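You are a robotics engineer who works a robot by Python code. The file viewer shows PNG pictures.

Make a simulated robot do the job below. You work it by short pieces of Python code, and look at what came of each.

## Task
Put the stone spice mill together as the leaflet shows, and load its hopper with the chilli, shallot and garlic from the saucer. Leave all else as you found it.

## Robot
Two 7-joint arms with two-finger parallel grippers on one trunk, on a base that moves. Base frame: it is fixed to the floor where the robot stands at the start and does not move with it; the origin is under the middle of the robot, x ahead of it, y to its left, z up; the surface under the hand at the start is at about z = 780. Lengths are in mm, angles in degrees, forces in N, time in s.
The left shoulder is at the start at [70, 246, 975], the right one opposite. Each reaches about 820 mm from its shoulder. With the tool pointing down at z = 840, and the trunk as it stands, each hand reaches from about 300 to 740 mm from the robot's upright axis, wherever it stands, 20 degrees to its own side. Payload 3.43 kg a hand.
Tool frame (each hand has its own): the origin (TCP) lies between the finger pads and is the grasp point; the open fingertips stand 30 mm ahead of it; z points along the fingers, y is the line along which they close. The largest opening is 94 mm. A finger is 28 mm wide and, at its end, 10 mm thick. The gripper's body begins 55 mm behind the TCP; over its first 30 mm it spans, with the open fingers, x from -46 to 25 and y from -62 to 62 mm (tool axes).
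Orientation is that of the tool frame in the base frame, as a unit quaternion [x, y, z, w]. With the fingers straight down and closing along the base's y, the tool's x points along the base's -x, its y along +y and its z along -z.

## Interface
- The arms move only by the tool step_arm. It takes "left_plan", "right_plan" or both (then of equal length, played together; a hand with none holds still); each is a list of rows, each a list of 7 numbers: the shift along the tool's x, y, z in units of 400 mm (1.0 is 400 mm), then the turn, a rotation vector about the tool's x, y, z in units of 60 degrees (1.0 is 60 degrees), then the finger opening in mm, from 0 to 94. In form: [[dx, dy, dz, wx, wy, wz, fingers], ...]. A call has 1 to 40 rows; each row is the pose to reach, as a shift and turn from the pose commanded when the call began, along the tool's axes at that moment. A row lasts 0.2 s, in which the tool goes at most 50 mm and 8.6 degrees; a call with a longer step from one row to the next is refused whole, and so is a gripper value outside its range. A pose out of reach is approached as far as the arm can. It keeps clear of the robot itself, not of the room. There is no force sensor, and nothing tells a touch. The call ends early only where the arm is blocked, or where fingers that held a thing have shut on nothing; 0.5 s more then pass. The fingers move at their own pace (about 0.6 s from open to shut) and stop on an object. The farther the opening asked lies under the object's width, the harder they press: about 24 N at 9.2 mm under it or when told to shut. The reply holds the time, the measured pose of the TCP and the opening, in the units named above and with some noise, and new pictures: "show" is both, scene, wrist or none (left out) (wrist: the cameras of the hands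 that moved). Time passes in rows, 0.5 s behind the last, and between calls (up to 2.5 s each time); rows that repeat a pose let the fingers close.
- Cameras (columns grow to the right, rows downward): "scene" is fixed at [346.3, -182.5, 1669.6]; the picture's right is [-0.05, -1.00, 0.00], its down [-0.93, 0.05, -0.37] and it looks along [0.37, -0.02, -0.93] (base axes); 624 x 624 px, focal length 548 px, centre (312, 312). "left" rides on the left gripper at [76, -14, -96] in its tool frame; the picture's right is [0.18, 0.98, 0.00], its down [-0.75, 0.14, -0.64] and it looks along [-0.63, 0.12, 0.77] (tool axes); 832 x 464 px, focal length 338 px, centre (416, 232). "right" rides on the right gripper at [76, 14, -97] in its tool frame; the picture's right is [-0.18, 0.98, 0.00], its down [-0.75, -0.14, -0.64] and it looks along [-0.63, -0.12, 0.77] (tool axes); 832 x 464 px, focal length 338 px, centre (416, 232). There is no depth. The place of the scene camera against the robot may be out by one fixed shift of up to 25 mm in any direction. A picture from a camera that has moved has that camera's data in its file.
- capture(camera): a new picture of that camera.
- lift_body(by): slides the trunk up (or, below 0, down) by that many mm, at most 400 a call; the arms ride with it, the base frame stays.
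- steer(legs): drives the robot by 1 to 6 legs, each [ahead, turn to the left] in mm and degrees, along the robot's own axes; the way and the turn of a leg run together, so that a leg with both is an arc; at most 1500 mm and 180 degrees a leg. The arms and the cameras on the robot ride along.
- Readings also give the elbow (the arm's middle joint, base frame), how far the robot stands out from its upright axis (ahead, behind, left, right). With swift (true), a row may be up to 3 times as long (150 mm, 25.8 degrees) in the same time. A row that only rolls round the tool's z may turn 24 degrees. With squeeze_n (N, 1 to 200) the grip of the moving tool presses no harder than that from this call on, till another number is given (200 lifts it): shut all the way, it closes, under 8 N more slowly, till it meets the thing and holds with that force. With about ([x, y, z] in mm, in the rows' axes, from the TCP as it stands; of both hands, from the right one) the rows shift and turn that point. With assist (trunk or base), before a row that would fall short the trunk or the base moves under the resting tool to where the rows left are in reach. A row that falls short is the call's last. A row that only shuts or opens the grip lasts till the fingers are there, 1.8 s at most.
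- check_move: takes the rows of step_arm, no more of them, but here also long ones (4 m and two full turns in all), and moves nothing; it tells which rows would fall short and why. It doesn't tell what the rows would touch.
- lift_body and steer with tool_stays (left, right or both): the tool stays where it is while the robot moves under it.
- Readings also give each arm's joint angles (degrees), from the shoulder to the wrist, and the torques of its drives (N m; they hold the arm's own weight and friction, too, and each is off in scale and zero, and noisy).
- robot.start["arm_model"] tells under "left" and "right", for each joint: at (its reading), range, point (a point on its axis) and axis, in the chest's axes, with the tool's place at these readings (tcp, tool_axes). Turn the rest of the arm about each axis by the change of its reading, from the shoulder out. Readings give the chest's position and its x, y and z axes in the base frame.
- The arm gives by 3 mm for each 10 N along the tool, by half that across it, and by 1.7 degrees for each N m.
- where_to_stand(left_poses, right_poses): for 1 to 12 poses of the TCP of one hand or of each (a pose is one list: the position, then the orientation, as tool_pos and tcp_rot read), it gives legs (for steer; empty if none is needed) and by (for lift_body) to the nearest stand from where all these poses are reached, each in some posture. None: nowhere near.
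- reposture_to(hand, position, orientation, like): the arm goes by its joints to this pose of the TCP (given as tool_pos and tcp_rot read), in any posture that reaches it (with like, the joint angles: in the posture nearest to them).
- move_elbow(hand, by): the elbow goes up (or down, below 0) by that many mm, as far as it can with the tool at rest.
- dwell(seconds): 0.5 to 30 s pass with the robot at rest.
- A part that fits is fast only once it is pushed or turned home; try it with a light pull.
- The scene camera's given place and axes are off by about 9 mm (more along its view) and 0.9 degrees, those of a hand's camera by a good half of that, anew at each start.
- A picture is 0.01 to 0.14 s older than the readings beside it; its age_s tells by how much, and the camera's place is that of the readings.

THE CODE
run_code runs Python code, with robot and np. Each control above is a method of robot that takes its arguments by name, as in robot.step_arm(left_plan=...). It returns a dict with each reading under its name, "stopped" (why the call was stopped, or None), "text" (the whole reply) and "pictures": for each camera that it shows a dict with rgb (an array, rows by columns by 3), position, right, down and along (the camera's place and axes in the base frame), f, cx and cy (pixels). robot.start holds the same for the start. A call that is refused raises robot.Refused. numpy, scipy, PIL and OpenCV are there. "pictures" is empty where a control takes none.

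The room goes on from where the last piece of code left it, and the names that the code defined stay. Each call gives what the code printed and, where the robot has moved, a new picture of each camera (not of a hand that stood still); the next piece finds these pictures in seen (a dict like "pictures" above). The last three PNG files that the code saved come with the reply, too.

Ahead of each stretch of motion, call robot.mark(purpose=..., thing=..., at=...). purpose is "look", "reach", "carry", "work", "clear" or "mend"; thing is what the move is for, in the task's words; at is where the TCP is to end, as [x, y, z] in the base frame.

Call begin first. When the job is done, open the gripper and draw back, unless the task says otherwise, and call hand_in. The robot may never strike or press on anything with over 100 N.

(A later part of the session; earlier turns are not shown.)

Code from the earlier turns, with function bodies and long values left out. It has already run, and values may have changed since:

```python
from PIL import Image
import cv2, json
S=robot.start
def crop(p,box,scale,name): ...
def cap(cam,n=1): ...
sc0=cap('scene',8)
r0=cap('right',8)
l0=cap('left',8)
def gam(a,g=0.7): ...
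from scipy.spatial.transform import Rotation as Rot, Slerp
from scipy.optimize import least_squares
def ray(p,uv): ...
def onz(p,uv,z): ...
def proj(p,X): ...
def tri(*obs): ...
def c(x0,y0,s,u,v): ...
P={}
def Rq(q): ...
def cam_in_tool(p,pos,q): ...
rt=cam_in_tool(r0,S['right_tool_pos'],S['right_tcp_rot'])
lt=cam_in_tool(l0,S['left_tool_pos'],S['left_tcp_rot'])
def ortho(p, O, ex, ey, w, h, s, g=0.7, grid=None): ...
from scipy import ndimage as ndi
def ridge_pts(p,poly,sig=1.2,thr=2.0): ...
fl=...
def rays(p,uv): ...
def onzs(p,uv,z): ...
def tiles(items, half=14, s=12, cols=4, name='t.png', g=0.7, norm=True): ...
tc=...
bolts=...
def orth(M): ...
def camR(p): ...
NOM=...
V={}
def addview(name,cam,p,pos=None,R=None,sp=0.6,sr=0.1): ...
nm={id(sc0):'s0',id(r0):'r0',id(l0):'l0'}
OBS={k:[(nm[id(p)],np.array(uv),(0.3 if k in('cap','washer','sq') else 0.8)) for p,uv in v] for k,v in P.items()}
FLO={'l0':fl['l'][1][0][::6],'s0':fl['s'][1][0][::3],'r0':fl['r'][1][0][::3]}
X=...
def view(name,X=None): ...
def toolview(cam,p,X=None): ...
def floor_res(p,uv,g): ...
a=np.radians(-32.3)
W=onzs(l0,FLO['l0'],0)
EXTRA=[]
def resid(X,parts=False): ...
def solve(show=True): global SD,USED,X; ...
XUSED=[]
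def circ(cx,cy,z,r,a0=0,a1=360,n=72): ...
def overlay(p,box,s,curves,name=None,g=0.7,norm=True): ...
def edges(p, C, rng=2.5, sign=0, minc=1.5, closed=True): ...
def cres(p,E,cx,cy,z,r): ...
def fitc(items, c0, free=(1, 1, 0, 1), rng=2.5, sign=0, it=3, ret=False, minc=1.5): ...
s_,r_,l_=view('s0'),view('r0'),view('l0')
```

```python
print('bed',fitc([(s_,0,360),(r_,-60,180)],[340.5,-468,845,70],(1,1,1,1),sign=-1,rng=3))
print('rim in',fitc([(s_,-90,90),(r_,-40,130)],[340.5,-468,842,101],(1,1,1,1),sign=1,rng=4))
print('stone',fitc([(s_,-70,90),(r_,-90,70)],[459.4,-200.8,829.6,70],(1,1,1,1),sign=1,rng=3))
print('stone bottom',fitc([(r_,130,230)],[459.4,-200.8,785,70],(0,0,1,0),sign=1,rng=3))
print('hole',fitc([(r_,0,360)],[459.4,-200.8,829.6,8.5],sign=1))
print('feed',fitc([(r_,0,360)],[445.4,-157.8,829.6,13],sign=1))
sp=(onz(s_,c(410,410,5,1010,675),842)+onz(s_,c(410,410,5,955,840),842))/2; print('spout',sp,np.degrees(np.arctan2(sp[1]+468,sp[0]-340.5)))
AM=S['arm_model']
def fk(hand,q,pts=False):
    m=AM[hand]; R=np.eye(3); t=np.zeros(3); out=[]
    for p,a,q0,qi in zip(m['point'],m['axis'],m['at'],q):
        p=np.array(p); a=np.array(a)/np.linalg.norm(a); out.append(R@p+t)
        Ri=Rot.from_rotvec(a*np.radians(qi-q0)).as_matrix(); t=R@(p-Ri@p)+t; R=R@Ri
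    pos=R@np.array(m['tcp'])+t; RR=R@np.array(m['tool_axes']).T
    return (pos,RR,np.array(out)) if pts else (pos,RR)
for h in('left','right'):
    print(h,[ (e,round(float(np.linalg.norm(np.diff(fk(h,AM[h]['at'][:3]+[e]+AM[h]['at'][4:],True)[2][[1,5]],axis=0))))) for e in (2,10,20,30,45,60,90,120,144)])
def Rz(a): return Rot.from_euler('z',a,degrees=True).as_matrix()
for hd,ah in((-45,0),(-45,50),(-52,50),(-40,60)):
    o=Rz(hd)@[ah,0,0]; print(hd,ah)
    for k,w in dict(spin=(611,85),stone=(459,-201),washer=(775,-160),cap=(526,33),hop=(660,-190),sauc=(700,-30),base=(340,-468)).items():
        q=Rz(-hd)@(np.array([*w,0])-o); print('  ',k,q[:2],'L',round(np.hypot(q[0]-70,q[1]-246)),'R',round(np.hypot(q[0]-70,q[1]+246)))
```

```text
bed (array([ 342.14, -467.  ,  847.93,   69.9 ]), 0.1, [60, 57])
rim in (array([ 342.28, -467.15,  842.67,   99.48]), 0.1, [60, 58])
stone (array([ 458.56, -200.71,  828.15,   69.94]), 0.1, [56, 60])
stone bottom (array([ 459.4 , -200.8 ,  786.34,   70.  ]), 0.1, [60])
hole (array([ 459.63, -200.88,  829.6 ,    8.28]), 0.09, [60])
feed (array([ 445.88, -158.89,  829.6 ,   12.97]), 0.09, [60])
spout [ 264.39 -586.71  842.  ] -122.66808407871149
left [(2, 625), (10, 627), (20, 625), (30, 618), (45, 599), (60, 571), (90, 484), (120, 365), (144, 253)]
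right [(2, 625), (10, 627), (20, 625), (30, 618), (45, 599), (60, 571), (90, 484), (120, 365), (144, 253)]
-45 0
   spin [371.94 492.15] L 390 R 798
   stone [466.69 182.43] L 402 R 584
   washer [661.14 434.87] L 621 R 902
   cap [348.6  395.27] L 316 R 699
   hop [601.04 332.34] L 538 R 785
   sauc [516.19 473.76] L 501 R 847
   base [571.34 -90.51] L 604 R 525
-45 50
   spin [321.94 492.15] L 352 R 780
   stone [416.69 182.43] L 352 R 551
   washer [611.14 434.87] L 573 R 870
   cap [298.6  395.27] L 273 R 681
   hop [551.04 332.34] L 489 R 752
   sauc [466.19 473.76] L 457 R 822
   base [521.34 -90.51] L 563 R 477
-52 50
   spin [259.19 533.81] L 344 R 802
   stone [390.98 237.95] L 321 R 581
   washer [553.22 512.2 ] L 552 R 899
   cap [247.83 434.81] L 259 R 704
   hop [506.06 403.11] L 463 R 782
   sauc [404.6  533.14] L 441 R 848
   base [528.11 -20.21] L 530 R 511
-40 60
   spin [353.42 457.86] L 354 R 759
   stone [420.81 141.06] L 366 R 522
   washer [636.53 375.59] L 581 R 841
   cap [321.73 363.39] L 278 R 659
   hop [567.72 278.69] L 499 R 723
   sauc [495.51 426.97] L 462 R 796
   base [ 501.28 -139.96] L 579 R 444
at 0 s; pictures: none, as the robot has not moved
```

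```python
DOWN=np.array([[-1.,0,0],[0,1,0],[0,0,-1]])
def Rd(yaw): return Rz(yaw)@DOWN
CMD={'left':[np.array([451.4,231.9,960.4]),DOWN.copy(),94.],'right':[np.array([373.3,-200.1,1020.6]),DOWN.copy(),94.]}
LOG=[]; last=S
def dense(hand,wps):
    # wps: (pos,R,gap,speed mm/row[,min rows]) ; returns times and samples
    p,R,g=CMD[hand]; T=[0.];Pp=[p];Rr=[R];G=[g]
    for w in wps:
        p2=p if w[0] is None else np.array(w[0],float); R2=R if w[1] is None else w[1]; g2=g if w[2] is None else w[2]
        ang=np.degrees(Rot.from_matrix(R.T@R2).magnitude())
        T.append(T[-1]+max(np.linalg.norm(p2-p)/w[3],ang/8.2,w[4] if len(w)>4 else 0.2)); p,R,g=p2,R2,g2; Pp.append(p);Rr.append(R);G.append(g)
    return np.array(T),np.array(Pp),Rot.from_matrix(np.array(Rr)),np.array(G)
def sample(D,n,blend):
    T,Pp,Rr,G=D; k=T[-1]/(n-blend); out=[]; sl=Slerp(T,Rr)
    for i in range(1,n+1):
        t=np.clip((i-blend*(np.arange(21)+.5)/21)*k,0,T[-1])
        out.append((np.array([np.interp(t,T,Pp[:,j]).mean() for j in range(3)]),sl(t).mean().as_matrix(),float(np.interp(t,T,G).mean())))
    return out
def torows(hand,poses):
    p0,R0,_=CMD[hand]
    return [[*map(float,R0.T@(p-p0)/400),*map(float,np.degrees(Rot.from_matrix(R0.T@R).as_rotvec())/60),float(np.clip(g,0,94))] for p,R,g in poses]
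def report(r,hands=('left','right')):
    print('t',r['time'],'stopped',r['stopped'],'base',r['robot x, y, heading'],'chest',r['chest position'])
    for h in hands:
        p,R,g=CMD[h]; pr=np.array(r[h+'_tool_pos']); Rm=Rq(r[h+'_tcp_rot'])
        C=np.array(r['chest axes']).T; pf,Rf=fk(h,r[h+'_joint angles']); pf=C@pf+r['chest position']
        print(' ',h,'pos',pr,'-cmd',pr-p,'fk-cmd',pf-p,'rot',np.degrees(Rot.from_matrix(Rm@R.T).as_rotvec()),'fkrot',np.degrees(Rot.from_matrix(C@Rf@R.T).as_rotvec()),'gap',r[h+'_finger_gap'])
        print('     q',r[h+'_joint angles'],'tq',r[h+'_joint torques'],'elbow',r[h+'_elbow'])
def play(poses,quiet=False,**kw):
    global last
    r=robot.step_arm(**{h+'_plan':torows(h,ps) for h,ps in poses.items()},**kw)
    for h,ps in poses.items(): CMD[h]=[ps[-1][0].copy(),ps[-1][1].copy(),ps[-1][2]]
    last=r; LOG.append((r,{h:[np.copy(x) for x in CMD[h]] for h in CMD}))
    if not quiet: report(r,list(poses))
    if r['stopped']: print(r['text']); raise RuntimeError('stopped: '+str(r['stopped']))
    return r
def plan(blend=2.,**hands):
    Ds={h:dense(h,w) for h,w in hands.items()}; n=int(np.ceil(max(D[0][-1] for D in Ds.values())+blend-1e-6))
    return {h:sample(D,n,blend) for h,D in Ds.items()}
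def go(blend=2.,kw={},**hands): return play(plan(blend,**hands),**kw)
def check(poses): 
    r=robot.check_move(**{h+'_plan':torows(h,ps) for h,ps in poses.items()}); print(r['text']); return r
def grip(hand,g,**kw): return play({hand:[(CMD[hand][0],CMD[hand][1],g)]},**kw)
pl=plan(left=[([611.5,85,900],DOWN,50,42)]); check(pl)
robot.mark(purpose='reach',thing='spindle of the spice mill',at=[611.5,85,842])
r=play(pl,show='wrist'); print(r['text'])
p=r['pictures']['left']; print(p['position'],cam_in_tool(p,r['left_tool_pos'],r['left_tcp_rot'])['position'])
```

```text
every row is in reach
t 2.4 stopped None base [-1.2, 0.8, -0.1] chest [-0.1, -0.1, 975.2]
  left pos [610.9  84.2 899.8] -cmd [-0.6 -0.8 -0.2] fk-cmd [-0.28 -0.2   0.47] rot [0.11 0.11 0.11] fkrot [0.05 0.09 0.18] gap 49.4
     q [130.6, -3.9, 25.8, 57.1, 9.6, -91.1, 51.6] tq [14.92, 3.51, 2.32, -10.13, 0.03, 0.05, -0.03] elbow [304.1, 214.7, 1145.3]
time: 2.4
left_tool_pos: [610.9, 84.2, 899.8]
left_tcp_rot: [-0.001, 1.0, 0.001, -0.001]
left_finger_gap: 49.4
left_joint angles: [130.6, -3.9, 25.8, 57.1, 9.6, -91.1, 51.6]
left_joint torques: [14.92, 3.51, 2.32, -10.13, 0.03, 0.05, -0.03]
left_elbow: [304.1, 214.7, 1145.3]
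right_tool_pos: [373.5, -200.2, 1020.6]
right_tcp_rot: [-0.001, 1.0, 0.0, 0.0]
right_finger_gap: 94.0
right_joint angles: [169.6, 43.9, 42.2, 115.1, -3.9, -108.8, 82.0]
right_joint torques: [7.09, -3.64, 4.81, -7.41, 0.0, -0.08, -0.03]
right_elbow: [134.0, -433.3, 1189.9]
left joints allow a turn about the tool's z of: [280.0, -130.0]
trunk travel left (down, up): [-555.0, 285.0]
robot x, y, heading: [-1.2, 0.8, -0.1]
stands out: [672.0, 272.0, 309.0, 511.0]
chest position: [-0.1, -0.1, 975.2]
chest axes: [[1.0, 0.0, -0.0001], [0.0, 1.0, 0.0001], [0.0001, -0.0001, 1.0]]
[534.   70.  997.6] [ 77.12 -13.85 -97.67]
at 2 s; pictures: scene, left
```

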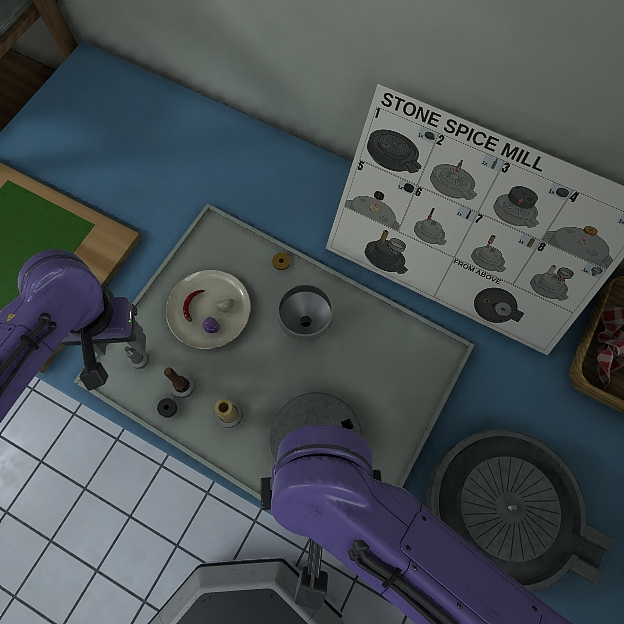

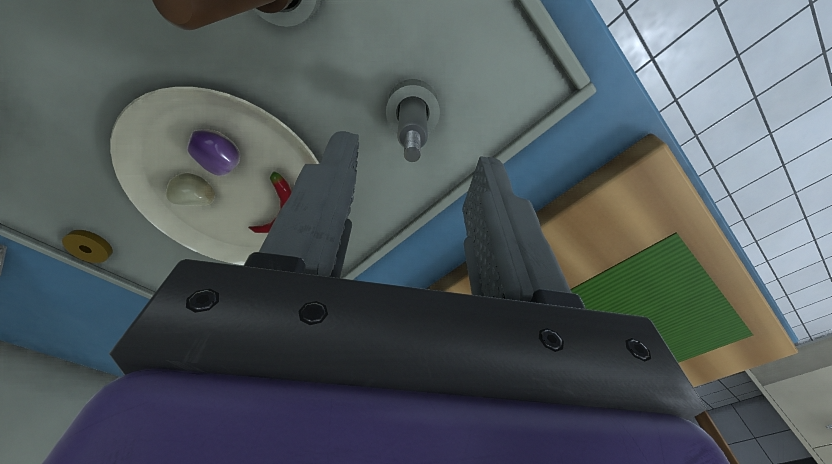

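```python
def toolpose(h,r=None,usecmd=True):
    r=r or last
    C=np.array(r['chest axes']).T; pf,Rf=fk(h,r[h+'_joint angles']); pf=C@pf+r['chest position']; Rf=orth(C@Rf)
    ps=[pf,np.array(r[h+'_tool_pos'])]; Rs=[Rf,Rq(r[h+'_tcp_rot'])]
    if usecmd: ps.append(CMD[h][0]); Rs.append(CMD[h][1])
    return np.mean(ps,0),orth(np.mean(Rs,0))
def snap(name,cam,n=3,usecmd=True):
    p=cap(cam,n)
    if cam=='scene': addview(name,cam,p)
    else: addview(name,cam,p,*toolpose(cam,None,usecmd),sp=0.4,sr=0.08)
    return view(name)
l1=snap('l1','left')
a1=robot.capture(camera='left')['pictures']['left']['rgb'].astype(float);a2=robot.capture(camera='left')['pictures']['left']['rgb'].astype(float); print(abs(a1-a2).mean())
tiles([(l1,proj(l1,X['p_'+k])) for k in('washer','traycorner','spin_top','shallot')],half=20,s=9)
overlay(l1,(370,65,455,170),10,[circ(611.5,84.8,850.5,3.5),circ(611.5,84.8,830,8),circ(611.5,84.8,786.3,15.5),circ(611.5,84.8,798,15.5)],'c.png');
```

```text
2.2118657092727676
at 2 s; pictures: t.png, c.png
```

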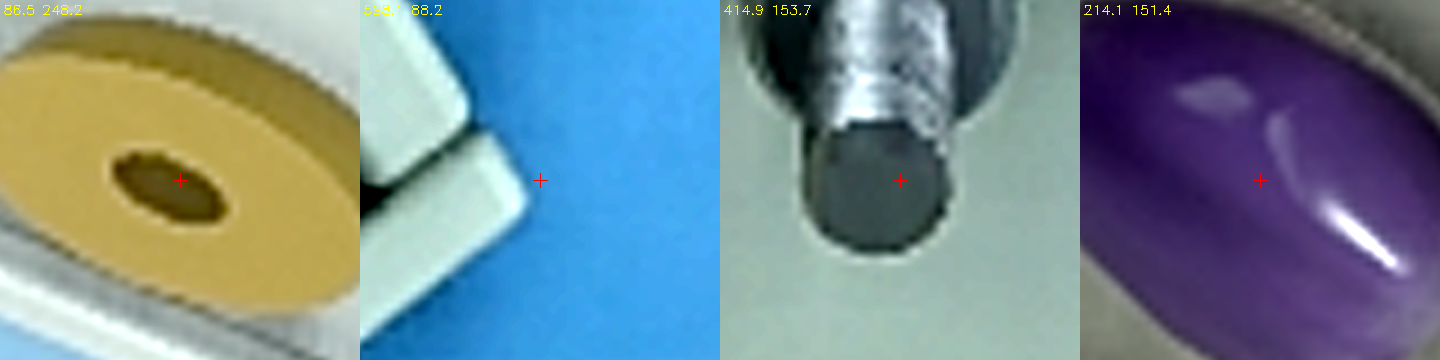

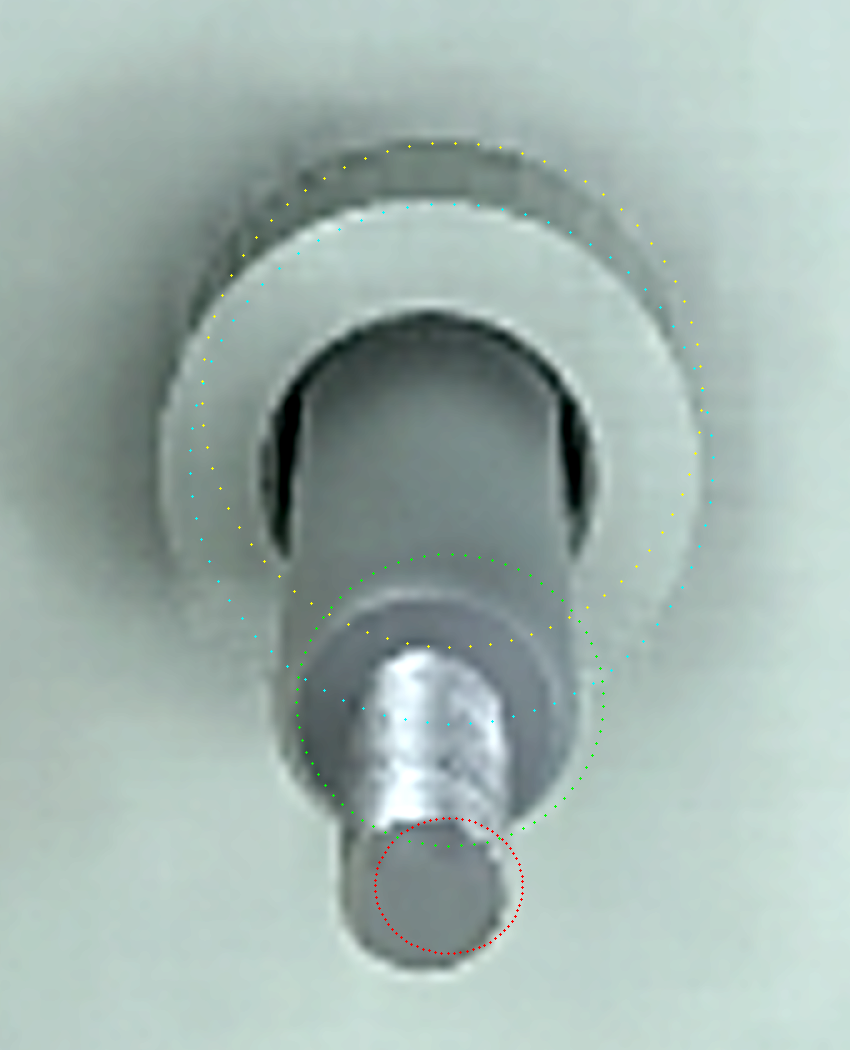

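```python
OBS['washer'].append(('l1',np.array([86.5+(169-180)/9,248.2+(187-180)/9]),0.3))
OBS['spin_top'].append(('l1',np.array([414.9+(876.5-900)/9,153.7+(187-180)/9]),0.4))
OBS['traycorner'].append(('l1',np.array([598.1+(529-540)/9,88.2+(200-180)/9]),1.5))
FLO['l1']=ridge_pts(l1,[(600,3),(828,3),(828,320),(800,330)])[0][::8]
solve()
l1=view('l1'); s_,r_,l_=view('s0'),view('r0'),view('l0')
print('ring in',fitc([(l1,80,280)],[612,84,798,10],sign=1,rng=3),'ring out',fitc([(l1,80,280)],[612,84,798,16],sign=-1,rng=3))
t=X['p_spin_top']
print('ring z',fitc([(l1,80,280)],[t[0],t[1],798,10],(0,1,1,1),sign=1,rng=3),'floor',fitc([(l1,120,240)],[t[0],t[1],786,16],(0,1,1,0),sign=1,rng=3))
print('shoulder',fitc([(l1,50,100),(l1,-100,-50)],[t[0],t[1],831,8],(0,1,1,1),sign=1,rng=3))
```

```text
he_left [-3.1   0.94 -1.62  0.04  0.21 -0.07] +- [0.39 0.18 0.84 0.05 0.07 0.07] 
he_right [ 0.25  0.18  5.57 -0.    0.22  0.35] +- [0.41 0.21 0.82 0.07 0.09 0.09] 
he_scene [ 3.36 -9.07  0.12  0.37  1.1  -0.74] +- [1.22 0.99 2.71 0.04 0.05 0.08] 
fs [0.03 0.13 0.14] +- [0.1  0.16 0.21] 
grid [-32.29 159.66 -16.04   8.4 ] +- [0.07 0.15 1.02 0.89] 
fing [13.51 47.11 29.66] +- [0.15 0.2  0.69] 
bolt [ 23.75 -62.78  21.33  38.92] +- [0.46 0.81 0.21 0.36] 
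v_r0 [ 0.13  0.12 -0.05  0.04 -0.04 -0.05] +- [0.5  0.51 0.53 0.07 0.08 0.09] rms 0.32
v_l0 [ 0.27 -0.28  0.08 -0.03 -0.09  0.01] +- [0.47 0.46 0.4  0.05 0.07 0.06] rms 0.46
p_cap [526.09  32.76 801.93] +- [0.54 0.41 0.87] rms 0.24
p_washer [ 775.1  -160.76  792.  ] +- [0.8  0.76 0.9 ] rms 0.12
p_spin_top [611.33  83.7  851.54] +- [0.8  0.44 1.45] rms 0.31
p_peg_top [559.9    9.31 888.31] +- [0.99 0.98 1.2 ] rms 0.09
p_traycorner [580.5  188.66 789.86] +- [0.8  0.75 1.29] rms 0.79
p_sq [ 475.29 -249.44  829.81] +- [0.98 0.62 1.76] rms 0.08
p_stub [ 341.15 -467.43  861.97] +- [0.93 1.98 2.18] rms 0.26
p_shallot [660.71 -37.83 797.45] +- [1.34 1.13 1.54] rms 0.11
v_l1 [-0.18  0.08  0.05  0.03  0.1   0.03] +- [0.36 0.35 0.34 0.05 0.07 0.06] rms 0.61
{'prior': 0.74, 'tcleft': 0.67, 'bleft': 0.16, 'tcright': 0.95, 'bright': 0.28, 'fl0': 0.5, 'fs0': 0.09, 'fr0': 0.2, 'fl1': 0.58}
ring in (array([611.63,  83.69, 798.  ,   9.91]), 0.1, [60]) ring out (array([611.62,  83.69, 798.  ,  16.04]), 0.1, [60])
ring z (array([611.33,  83.63, 798.86,   9.87]), 0.1, [60]) floor (array([611.33,  83.62, 786.95,  16.  ]), 0.1, [59])
shoulder (array([611.33,  83.68, 830.46,   8.  ]), 0.05, [60, 60])
at 2 s; pictures: none, as the robot has not moved
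```

```python
go(left=[([611.7,84.0,841],None,34,22)])
grip('left',0)
l2=snap('l2','left')
overlay(l2,(340,90,480,300),6,[circ(611.4,83.7,851.5,3.5),circ(611.4,83.7,830.5,8),circ(611.4,83.7,798.6,10)],'c.png');
```

```text
t 3.8 stopped None base [-1.2, 0.8, -0.1] chest [-0.1, -0.1, 975.3]
  left pos [611.2  83.8 841.7] -cmd [-0.5 -0.2  0.7] fk-cmd [-0.34  0.99 -0.54] rot [0.11 0.11 0.23] fkrot [0.16 0.12 0.15] gap 35.0
     q [126.5, -3.6, 25.4, 61.0, 3.8, -81.7, 49.3] tq [14.16, 2.38, 2.38, -10.06, 0.05, 0.03, 0.0] elbow [318.4, 212.0, 1125.6]
t 4.4 stopped None base [-1.2, 0.8, -0.1] chest [-0.1, -0.1, 975.3]
  left pos [611.2  83.7 841.4] -cmd [-0.5 -0.3  0.4] fk-cmd [-0.18  0.1  -0.17] rot [0.11 0.11 0.23] fkrot [0.11 0.07 0.14] gap 15.3
     q [126.5, -3.7, 25.4, 60.9, 3.9, -81.7, 49.3] tq [14.45, 3.45, 2.22, -10.86, 0.15, -0.09, 0.03] elbow [318.4, 212.0, 1125.6]
at 4 s; pictures: scene, left, c.png
```

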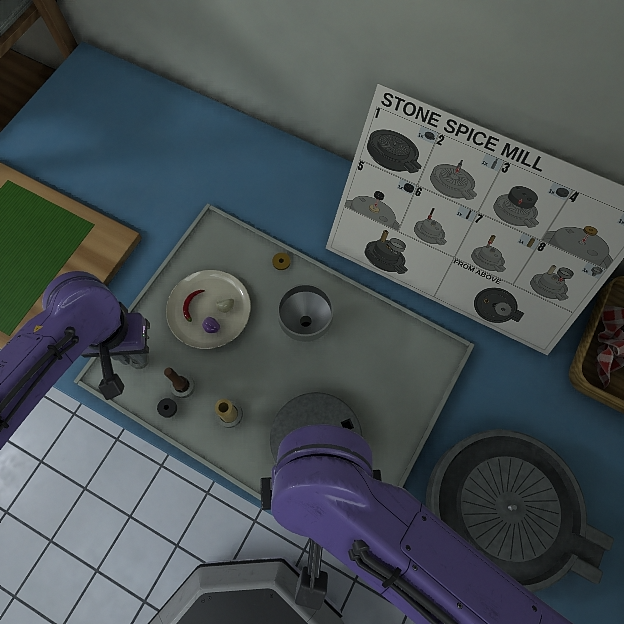

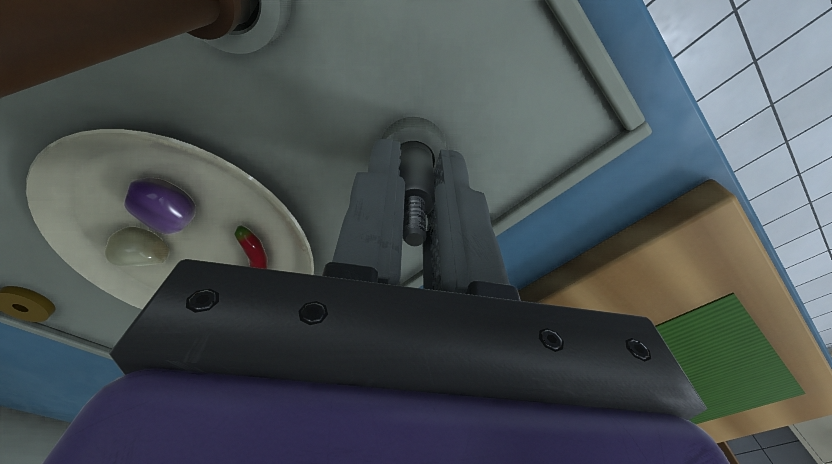

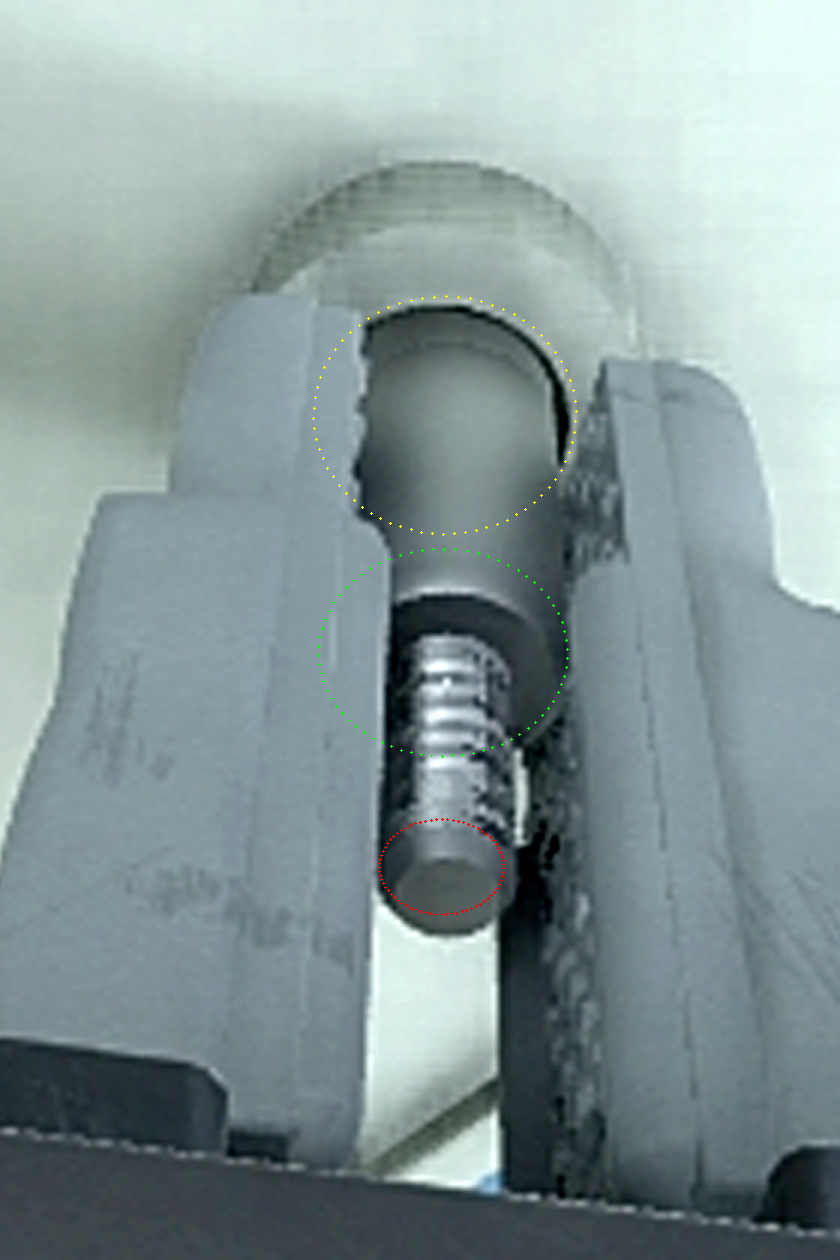

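```python
def chestT(r): return np.array(r['chest position']),orth(np.array(r['chest axes']).T)
def body(fn,**kw):
    global last
    p0,C0=chestT(last); r=fn(**kw); p1,C1=chestT(r)
    for h in CMD:
        CMD[h][0]=p1+C1@C0.T@(CMD[h][0]-p0); CMD[h][1]=C1@C0.T@CMD[h][1]
    last=r; report(r); return r
robot.mark(purpose='carry',thing='spindle of the spice mill',at=[342,-467,903])
r=body(robot.lift_body,by=130)
l3=snap('l3','left'); r3=snap('r3','right')
overlay(l3,(340,90,480,300),6,[],'c.png');
```

```text
t 6.5 stopped None base [-1.2, 0.8, -0.1] chest [-0.0, -0.1, 1105.1]
  left pos [612.9  83.  968.6] -cmd [ 1.14 -1.   -2.02] fk-cmd [-0.1   0.07 -1.98] rot [0.11 0.1  0.23] fkrot [0.11 0.17 0.12] gap 15.3
     q [126.2, -3.6, 25.6, 60.8, 3.6, -81.7, 49.4] tq [15.44, 3.12, 2.53, -11.13, 0.23, -0.12, 0.03] elbow [317.6, 214.5, 1251.0]
  right pos [ 373.5 -200.1 1148.9] -cmd [ 0.09 -0.   -1.39] fk-cmd [-0.15 -0.27 -1.52] rot [0.   0.1  0.11] fkrot [-0.02  0.05  0.19] gap 94.0
     q [169.4, 44.0, 42.2, 115.3, -4.1, -108.7, 81.9] tq [7.82, -4.24, 4.99, -7.77, 0.06, -0.18, -0.04] elbow [131.9, -430.3, 1320.8]
at 7 s; pictures: scene, right, left, c.png
```

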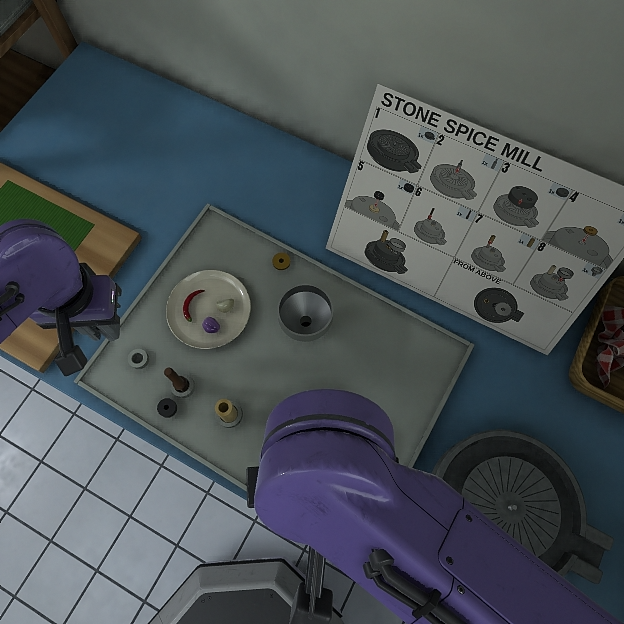

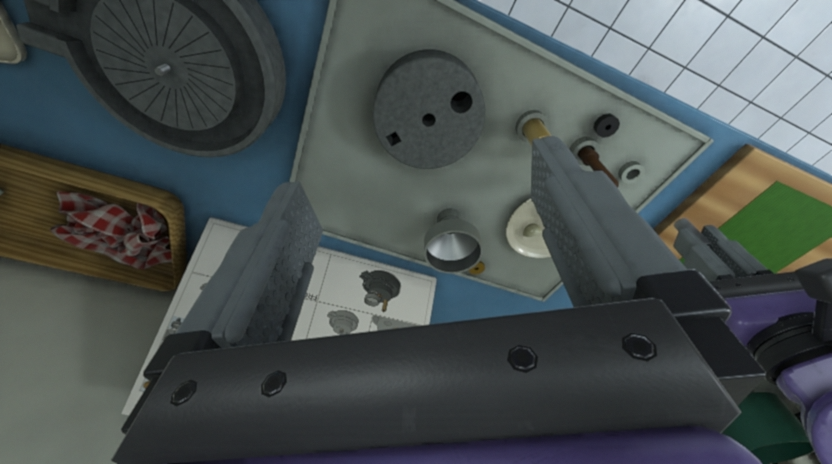

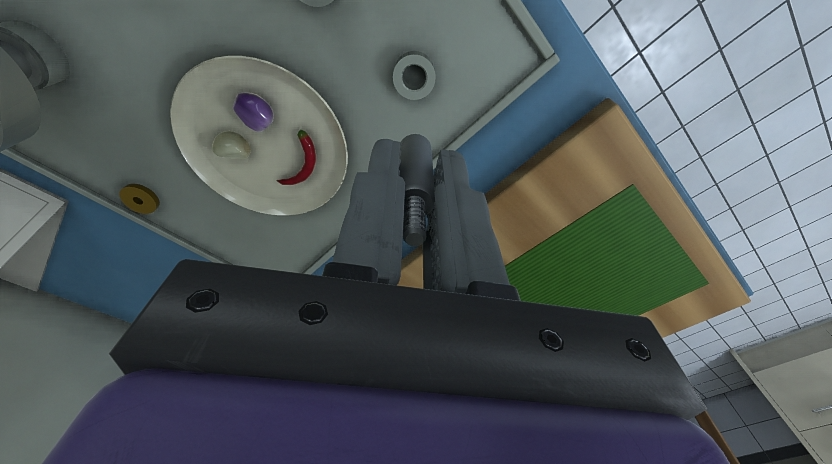

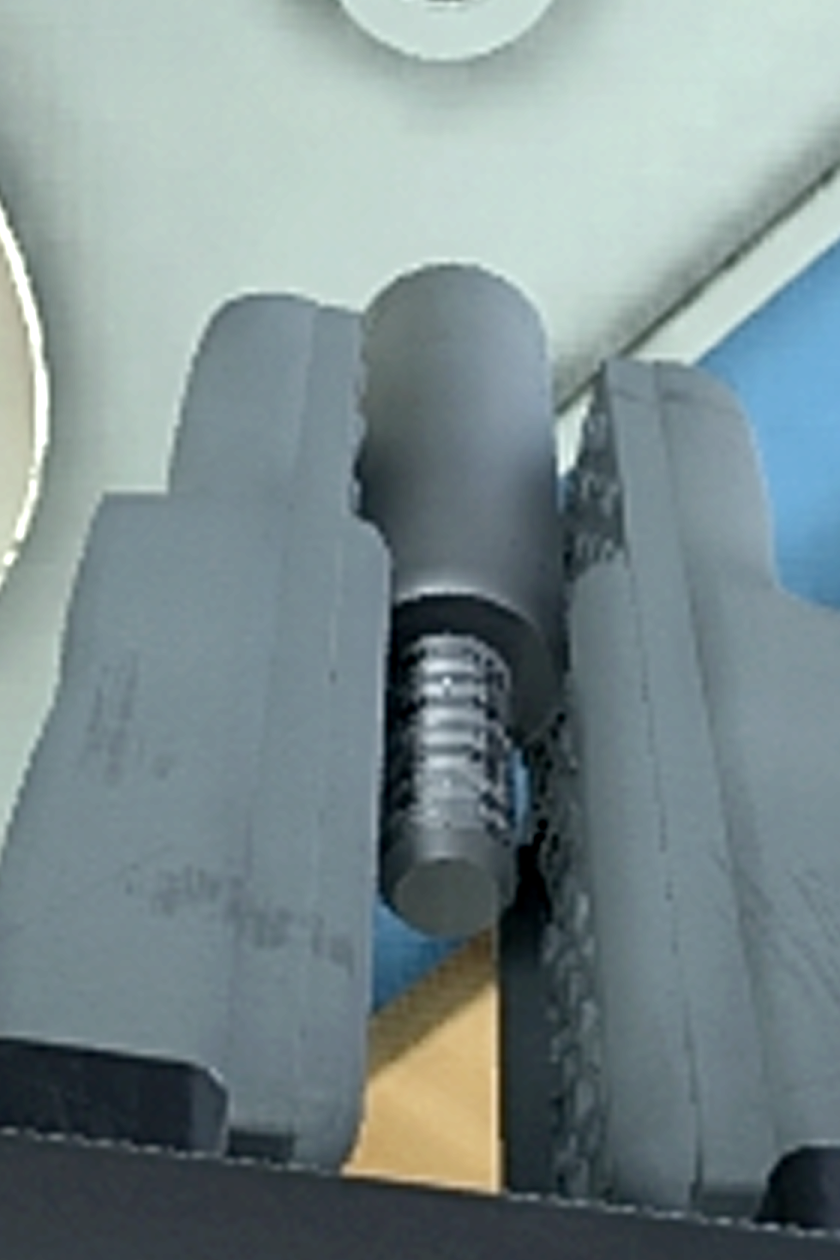

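```python
for n,h in(('l3','left'),('r3','right')): V[n]['pos'],V[n]['R']=toolpose(h,None,False); V[n]['sp']=0.7
r=body(robot.steer,legs=[[0,-46],[50,0]]); print(r['text'])
l4=snap('l4','left',6,False); r4=snap('r4','right',6,False); s4=snap('s4','scene',8)
```

```text
t 10.0 stopped None base [34.0, -33.9, -46.3] chest [36.0, -39.3, 1104.5]
  left pos [ 518.7 -424.9  967.7] -cmd [ 1.59  0.92 -0.62] fk-cmd [ 0.42  0.95 -1.21] rot [-0.24 -0.07  0.1 ] fkrot [-0.09 -0.01  0.12] gap 15.3
     q [126.6, -3.4, 25.5, 61.4, 3.5, -81.1, 49.1] tq [15.08, 3.46, 2.61, -10.92, 0.22, -0.13, 0.07] elbow [409.4, -119.6, 1255.7]
  right pos [ 147.1 -446.3 1149.3] -cmd [-0.14  1.85  0.69] fk-cmd [-0.1  -0.06  0.37] rot [ 0.01 -0.05  0.2 ] fkrot [-0.04 -0.1   0.13] gap 94.0
     q [169.6, 43.9, 42.2, 115.1, -3.9, -108.8, 81.9] tq [7.42, -4.35, 4.87, -7.49, 0.08, -0.16, -0.07] elbow [-189.3, -428.3, 1320.7]
time: 10.0
left_tool_pos: [518.7, -424.9, 967.7]
left_tcp_rot: [0.395, 0.919, -0.001, 0.0]
left_finger_gap: 15.3
left_joint angles: [126.6, -3.4, 25.5, 61.4, 3.5, -81.1, 49.1]
left_joint torques: [15.08, 3.46, 2.61, -10.92, 0.22, -0.13, 0.07]
left_elbow: [409.4, -119.6, 1255.7]
right_tool_pos: [147.1, -446.3, 1149.3]
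right_tcp_rot: [0.394, 0.919, 0.001, -0.001]
right_finger_gap: 94.0
right_joint angles: [169.6, 43.9, 42.2, 115.1, -3.9, -108.8, 81.9]
right_joint torques: [7.42, -4.35, 4.87, -7.49, 0.08, -0.16, -0.07]
right_elbow: [-189.3, -428.3, 1320.7]
trunk travel left (down, up): [-685.0, 155.0]
robot x, y, heading: [34.0, -33.9, -46.3]
stands out: [675.0, 272.0, 309.0, 512.0]
chest position: [36.0, -39.3, 1104.5]
chest axes: [[0.6869, -0.7267, -0.0032], [0.7267, 0.6869, 0.0003], [0.002, -0.0025, 1.0]]
at 10 s; pictures: scene, right, left
```

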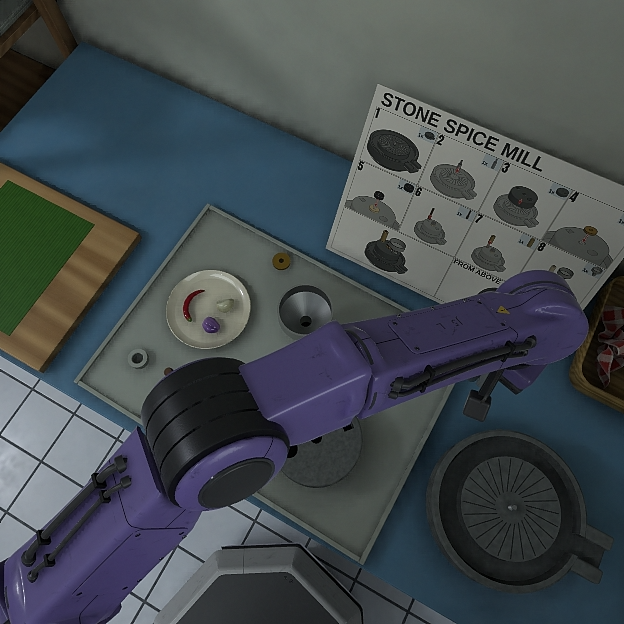

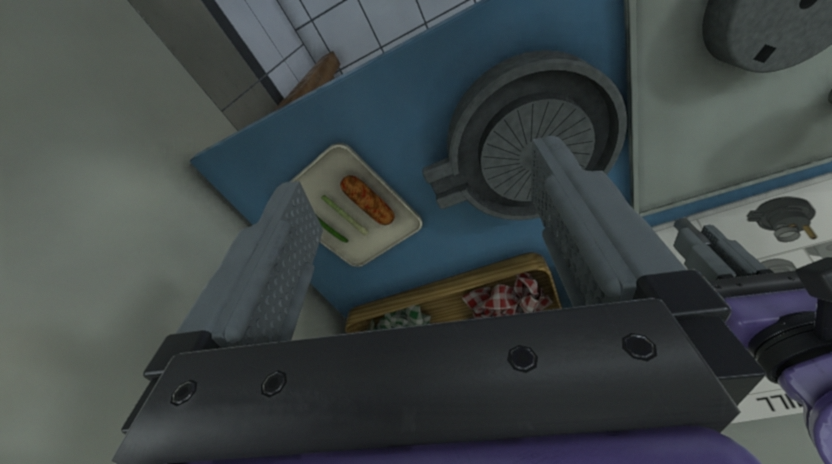

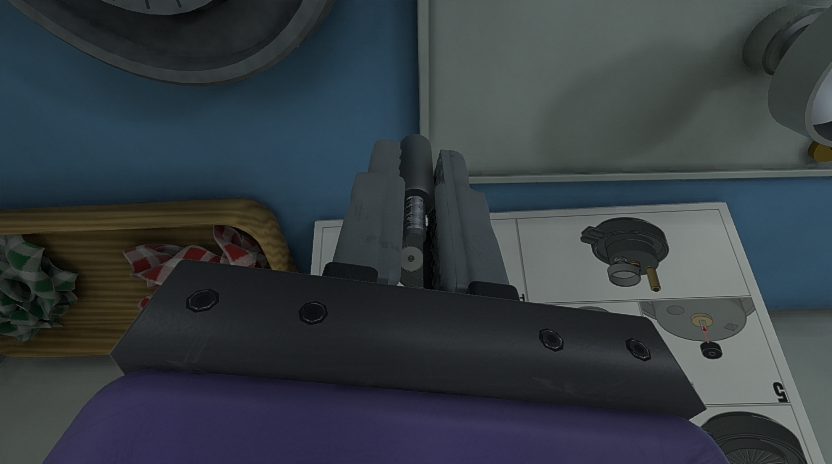

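```python
im=overlay(l4,(560,200,800,410),6,[]); Image.fromarray(im[::-1,::-1]).save('a.png')
im=overlay(view('r3'),(290,240,440,345),8,[]); Image.fromarray(im[::-1,::-1]).save('b.png')
im=overlay(l4,(385,180,445,260),12,[]); Image.fromarray(im[::-1,::-1]).save('c.png')
```

```text
at 10 s; pictures: a.png, b.png, c.png
```

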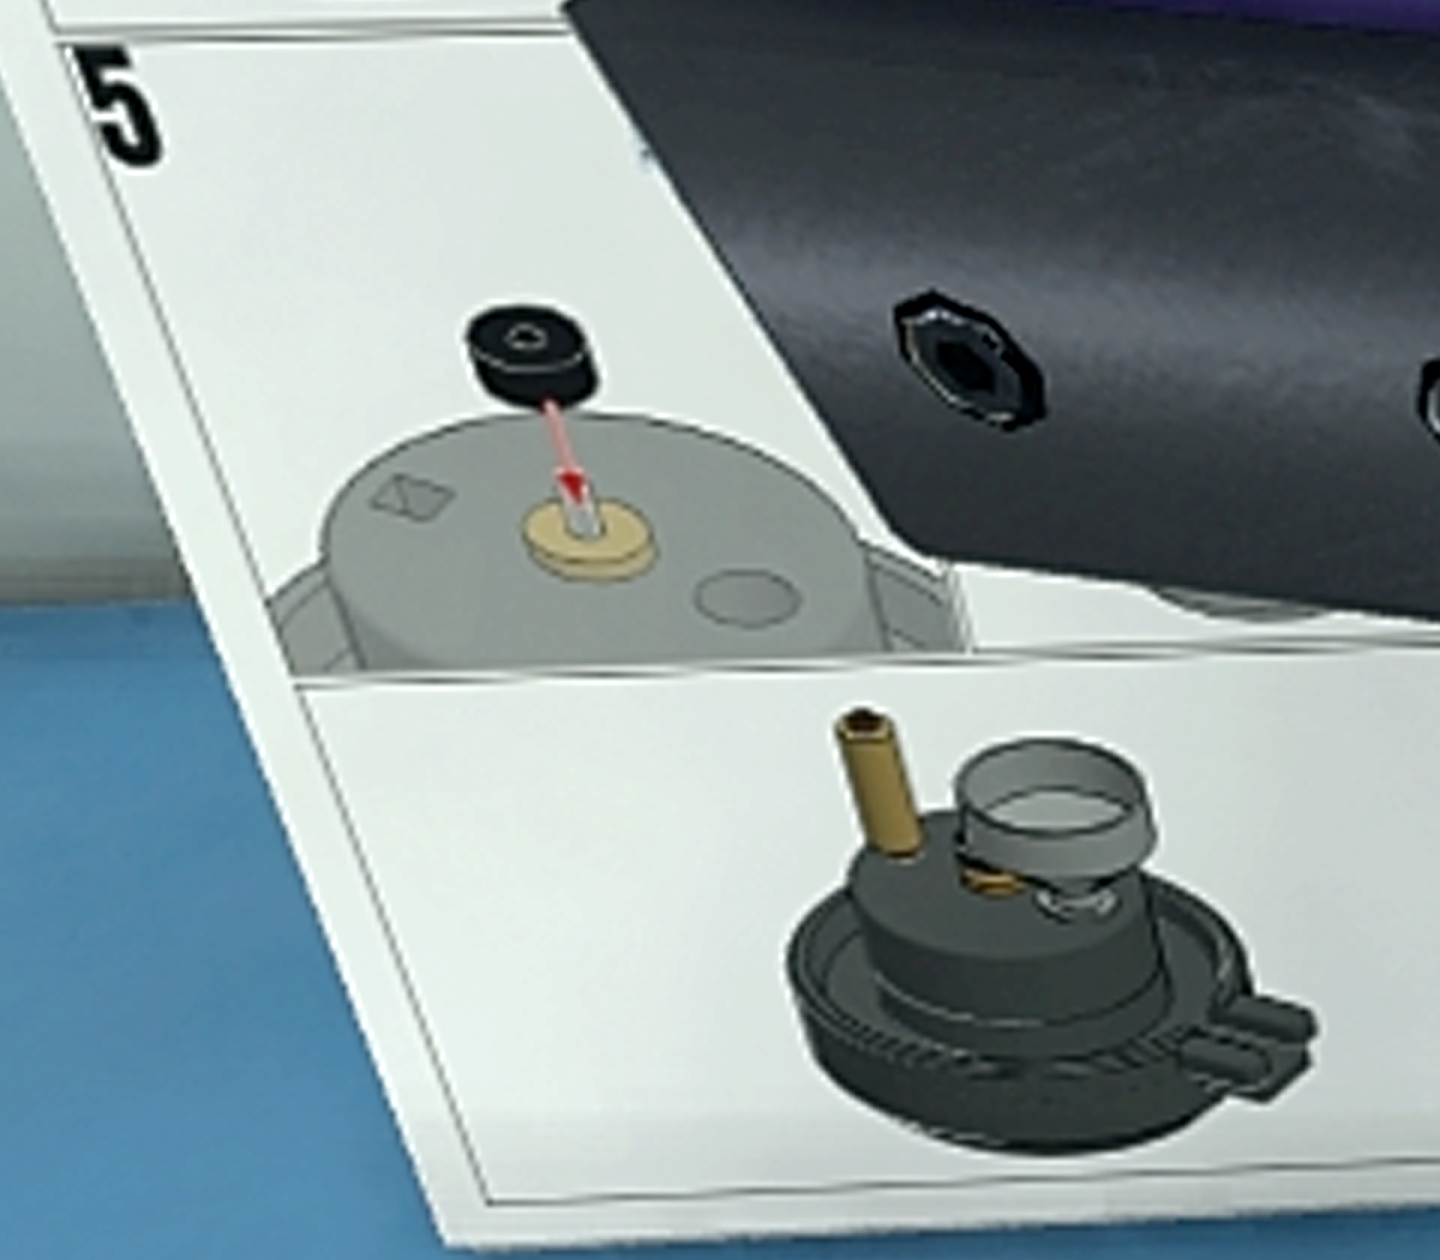

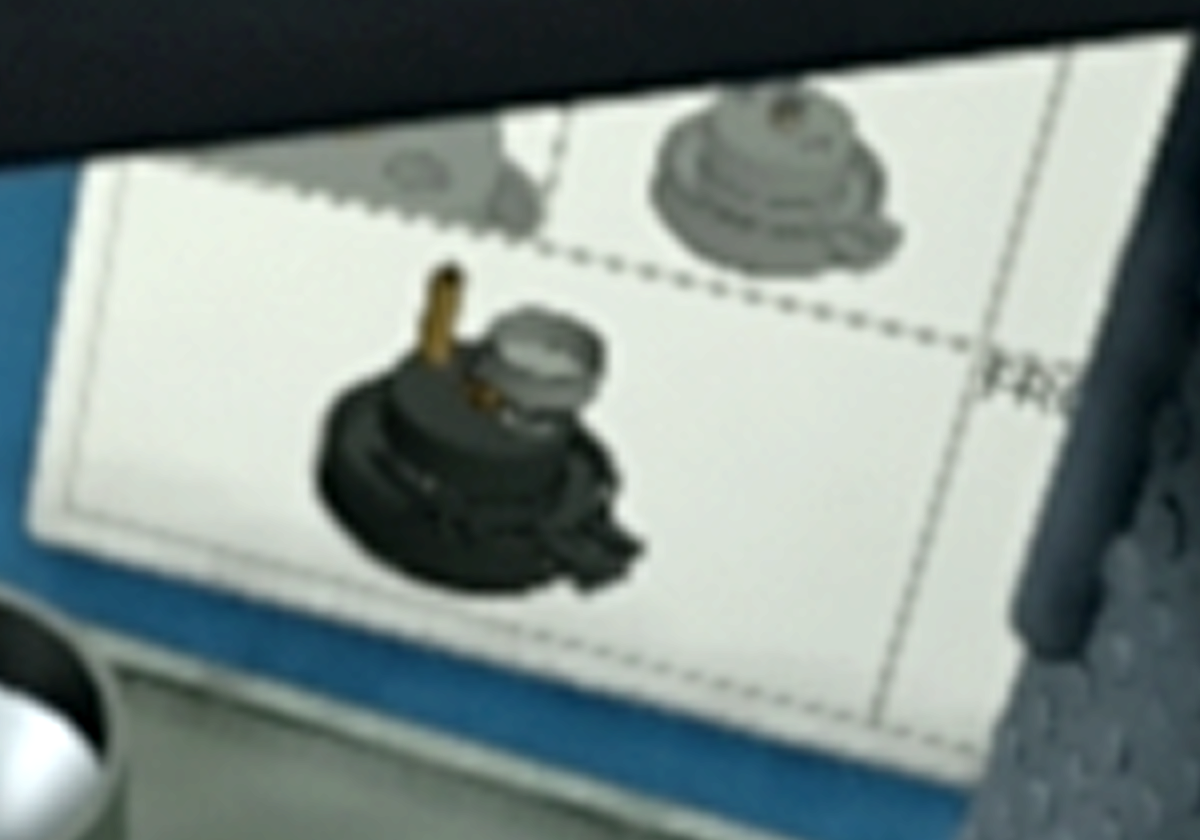

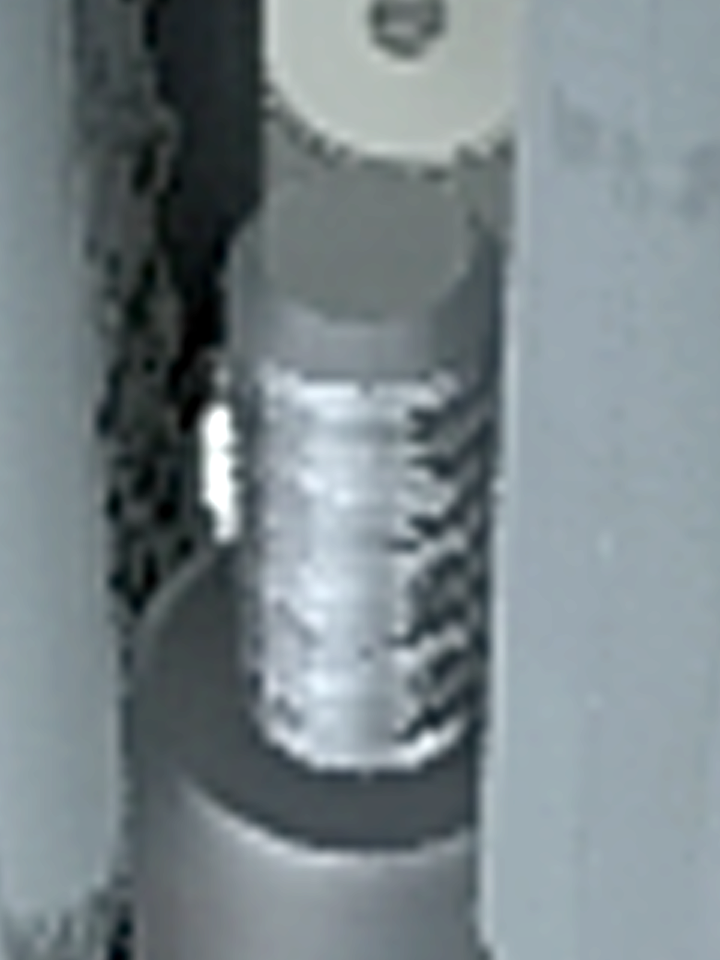

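```python
for h in('left','right'):
    CMD[h][0],CMD[h][1]=toolpose(h,None,False)
print(CMD)
pl=plan(left=[([342,-467,935],Rd(-55),None,40)]); check(pl)
play(pl)
l5=snap('l5','left',4); s5=snap('s5','scene',6); r5=snap('r5','right',4)
overlay(l5,(200,0,640,280),3.3,[circ(342.1,-467,847.9,70),circ(342.1,-467,862,4),circ(342.1,-467,842.7,99.5)],'c.png');
```

```text
{'left': [array([ 518.12, -424.88,  967.4 ]), array([[-0.69,  0.73, -0.  ],
       [ 0.73,  0.69, -0.  ],
       [ 0.  , -0.  , -1.  ]]), 0], 'right': [array([ 147.12, -447.25, 1149.14]), array([[-0.69,  0.72, -0.  ],
       [ 0.72,  0.69,  0.  ],
       [ 0.  ,  0.  , -1.  ]]), 94.0]}
every row is in reach
t 12.0 stopped None base [33.9, -33.8, -46.3] chest [33.4, -36.1, 1105.3]
  left pos [ 339.3 -464.2  938.2] -cmd [-2.7  2.8  3.2] fk-cmd [-3.4   3.27  2.09] rot [ 0.1  -0.05  0.33] fkrot [ 0.04 -0.08  0.26] gap 15.3
     q [126.3, -14.7, 40.5, 67.6, -6.0, -75.5, 62.0] tq [12.96, 7.69, 3.09, -9.33, 0.03, -0.07, 0.05] elbow [357.1, -153.6, 1254.3]
at 12 s; pictures: scene, left, c.png
```

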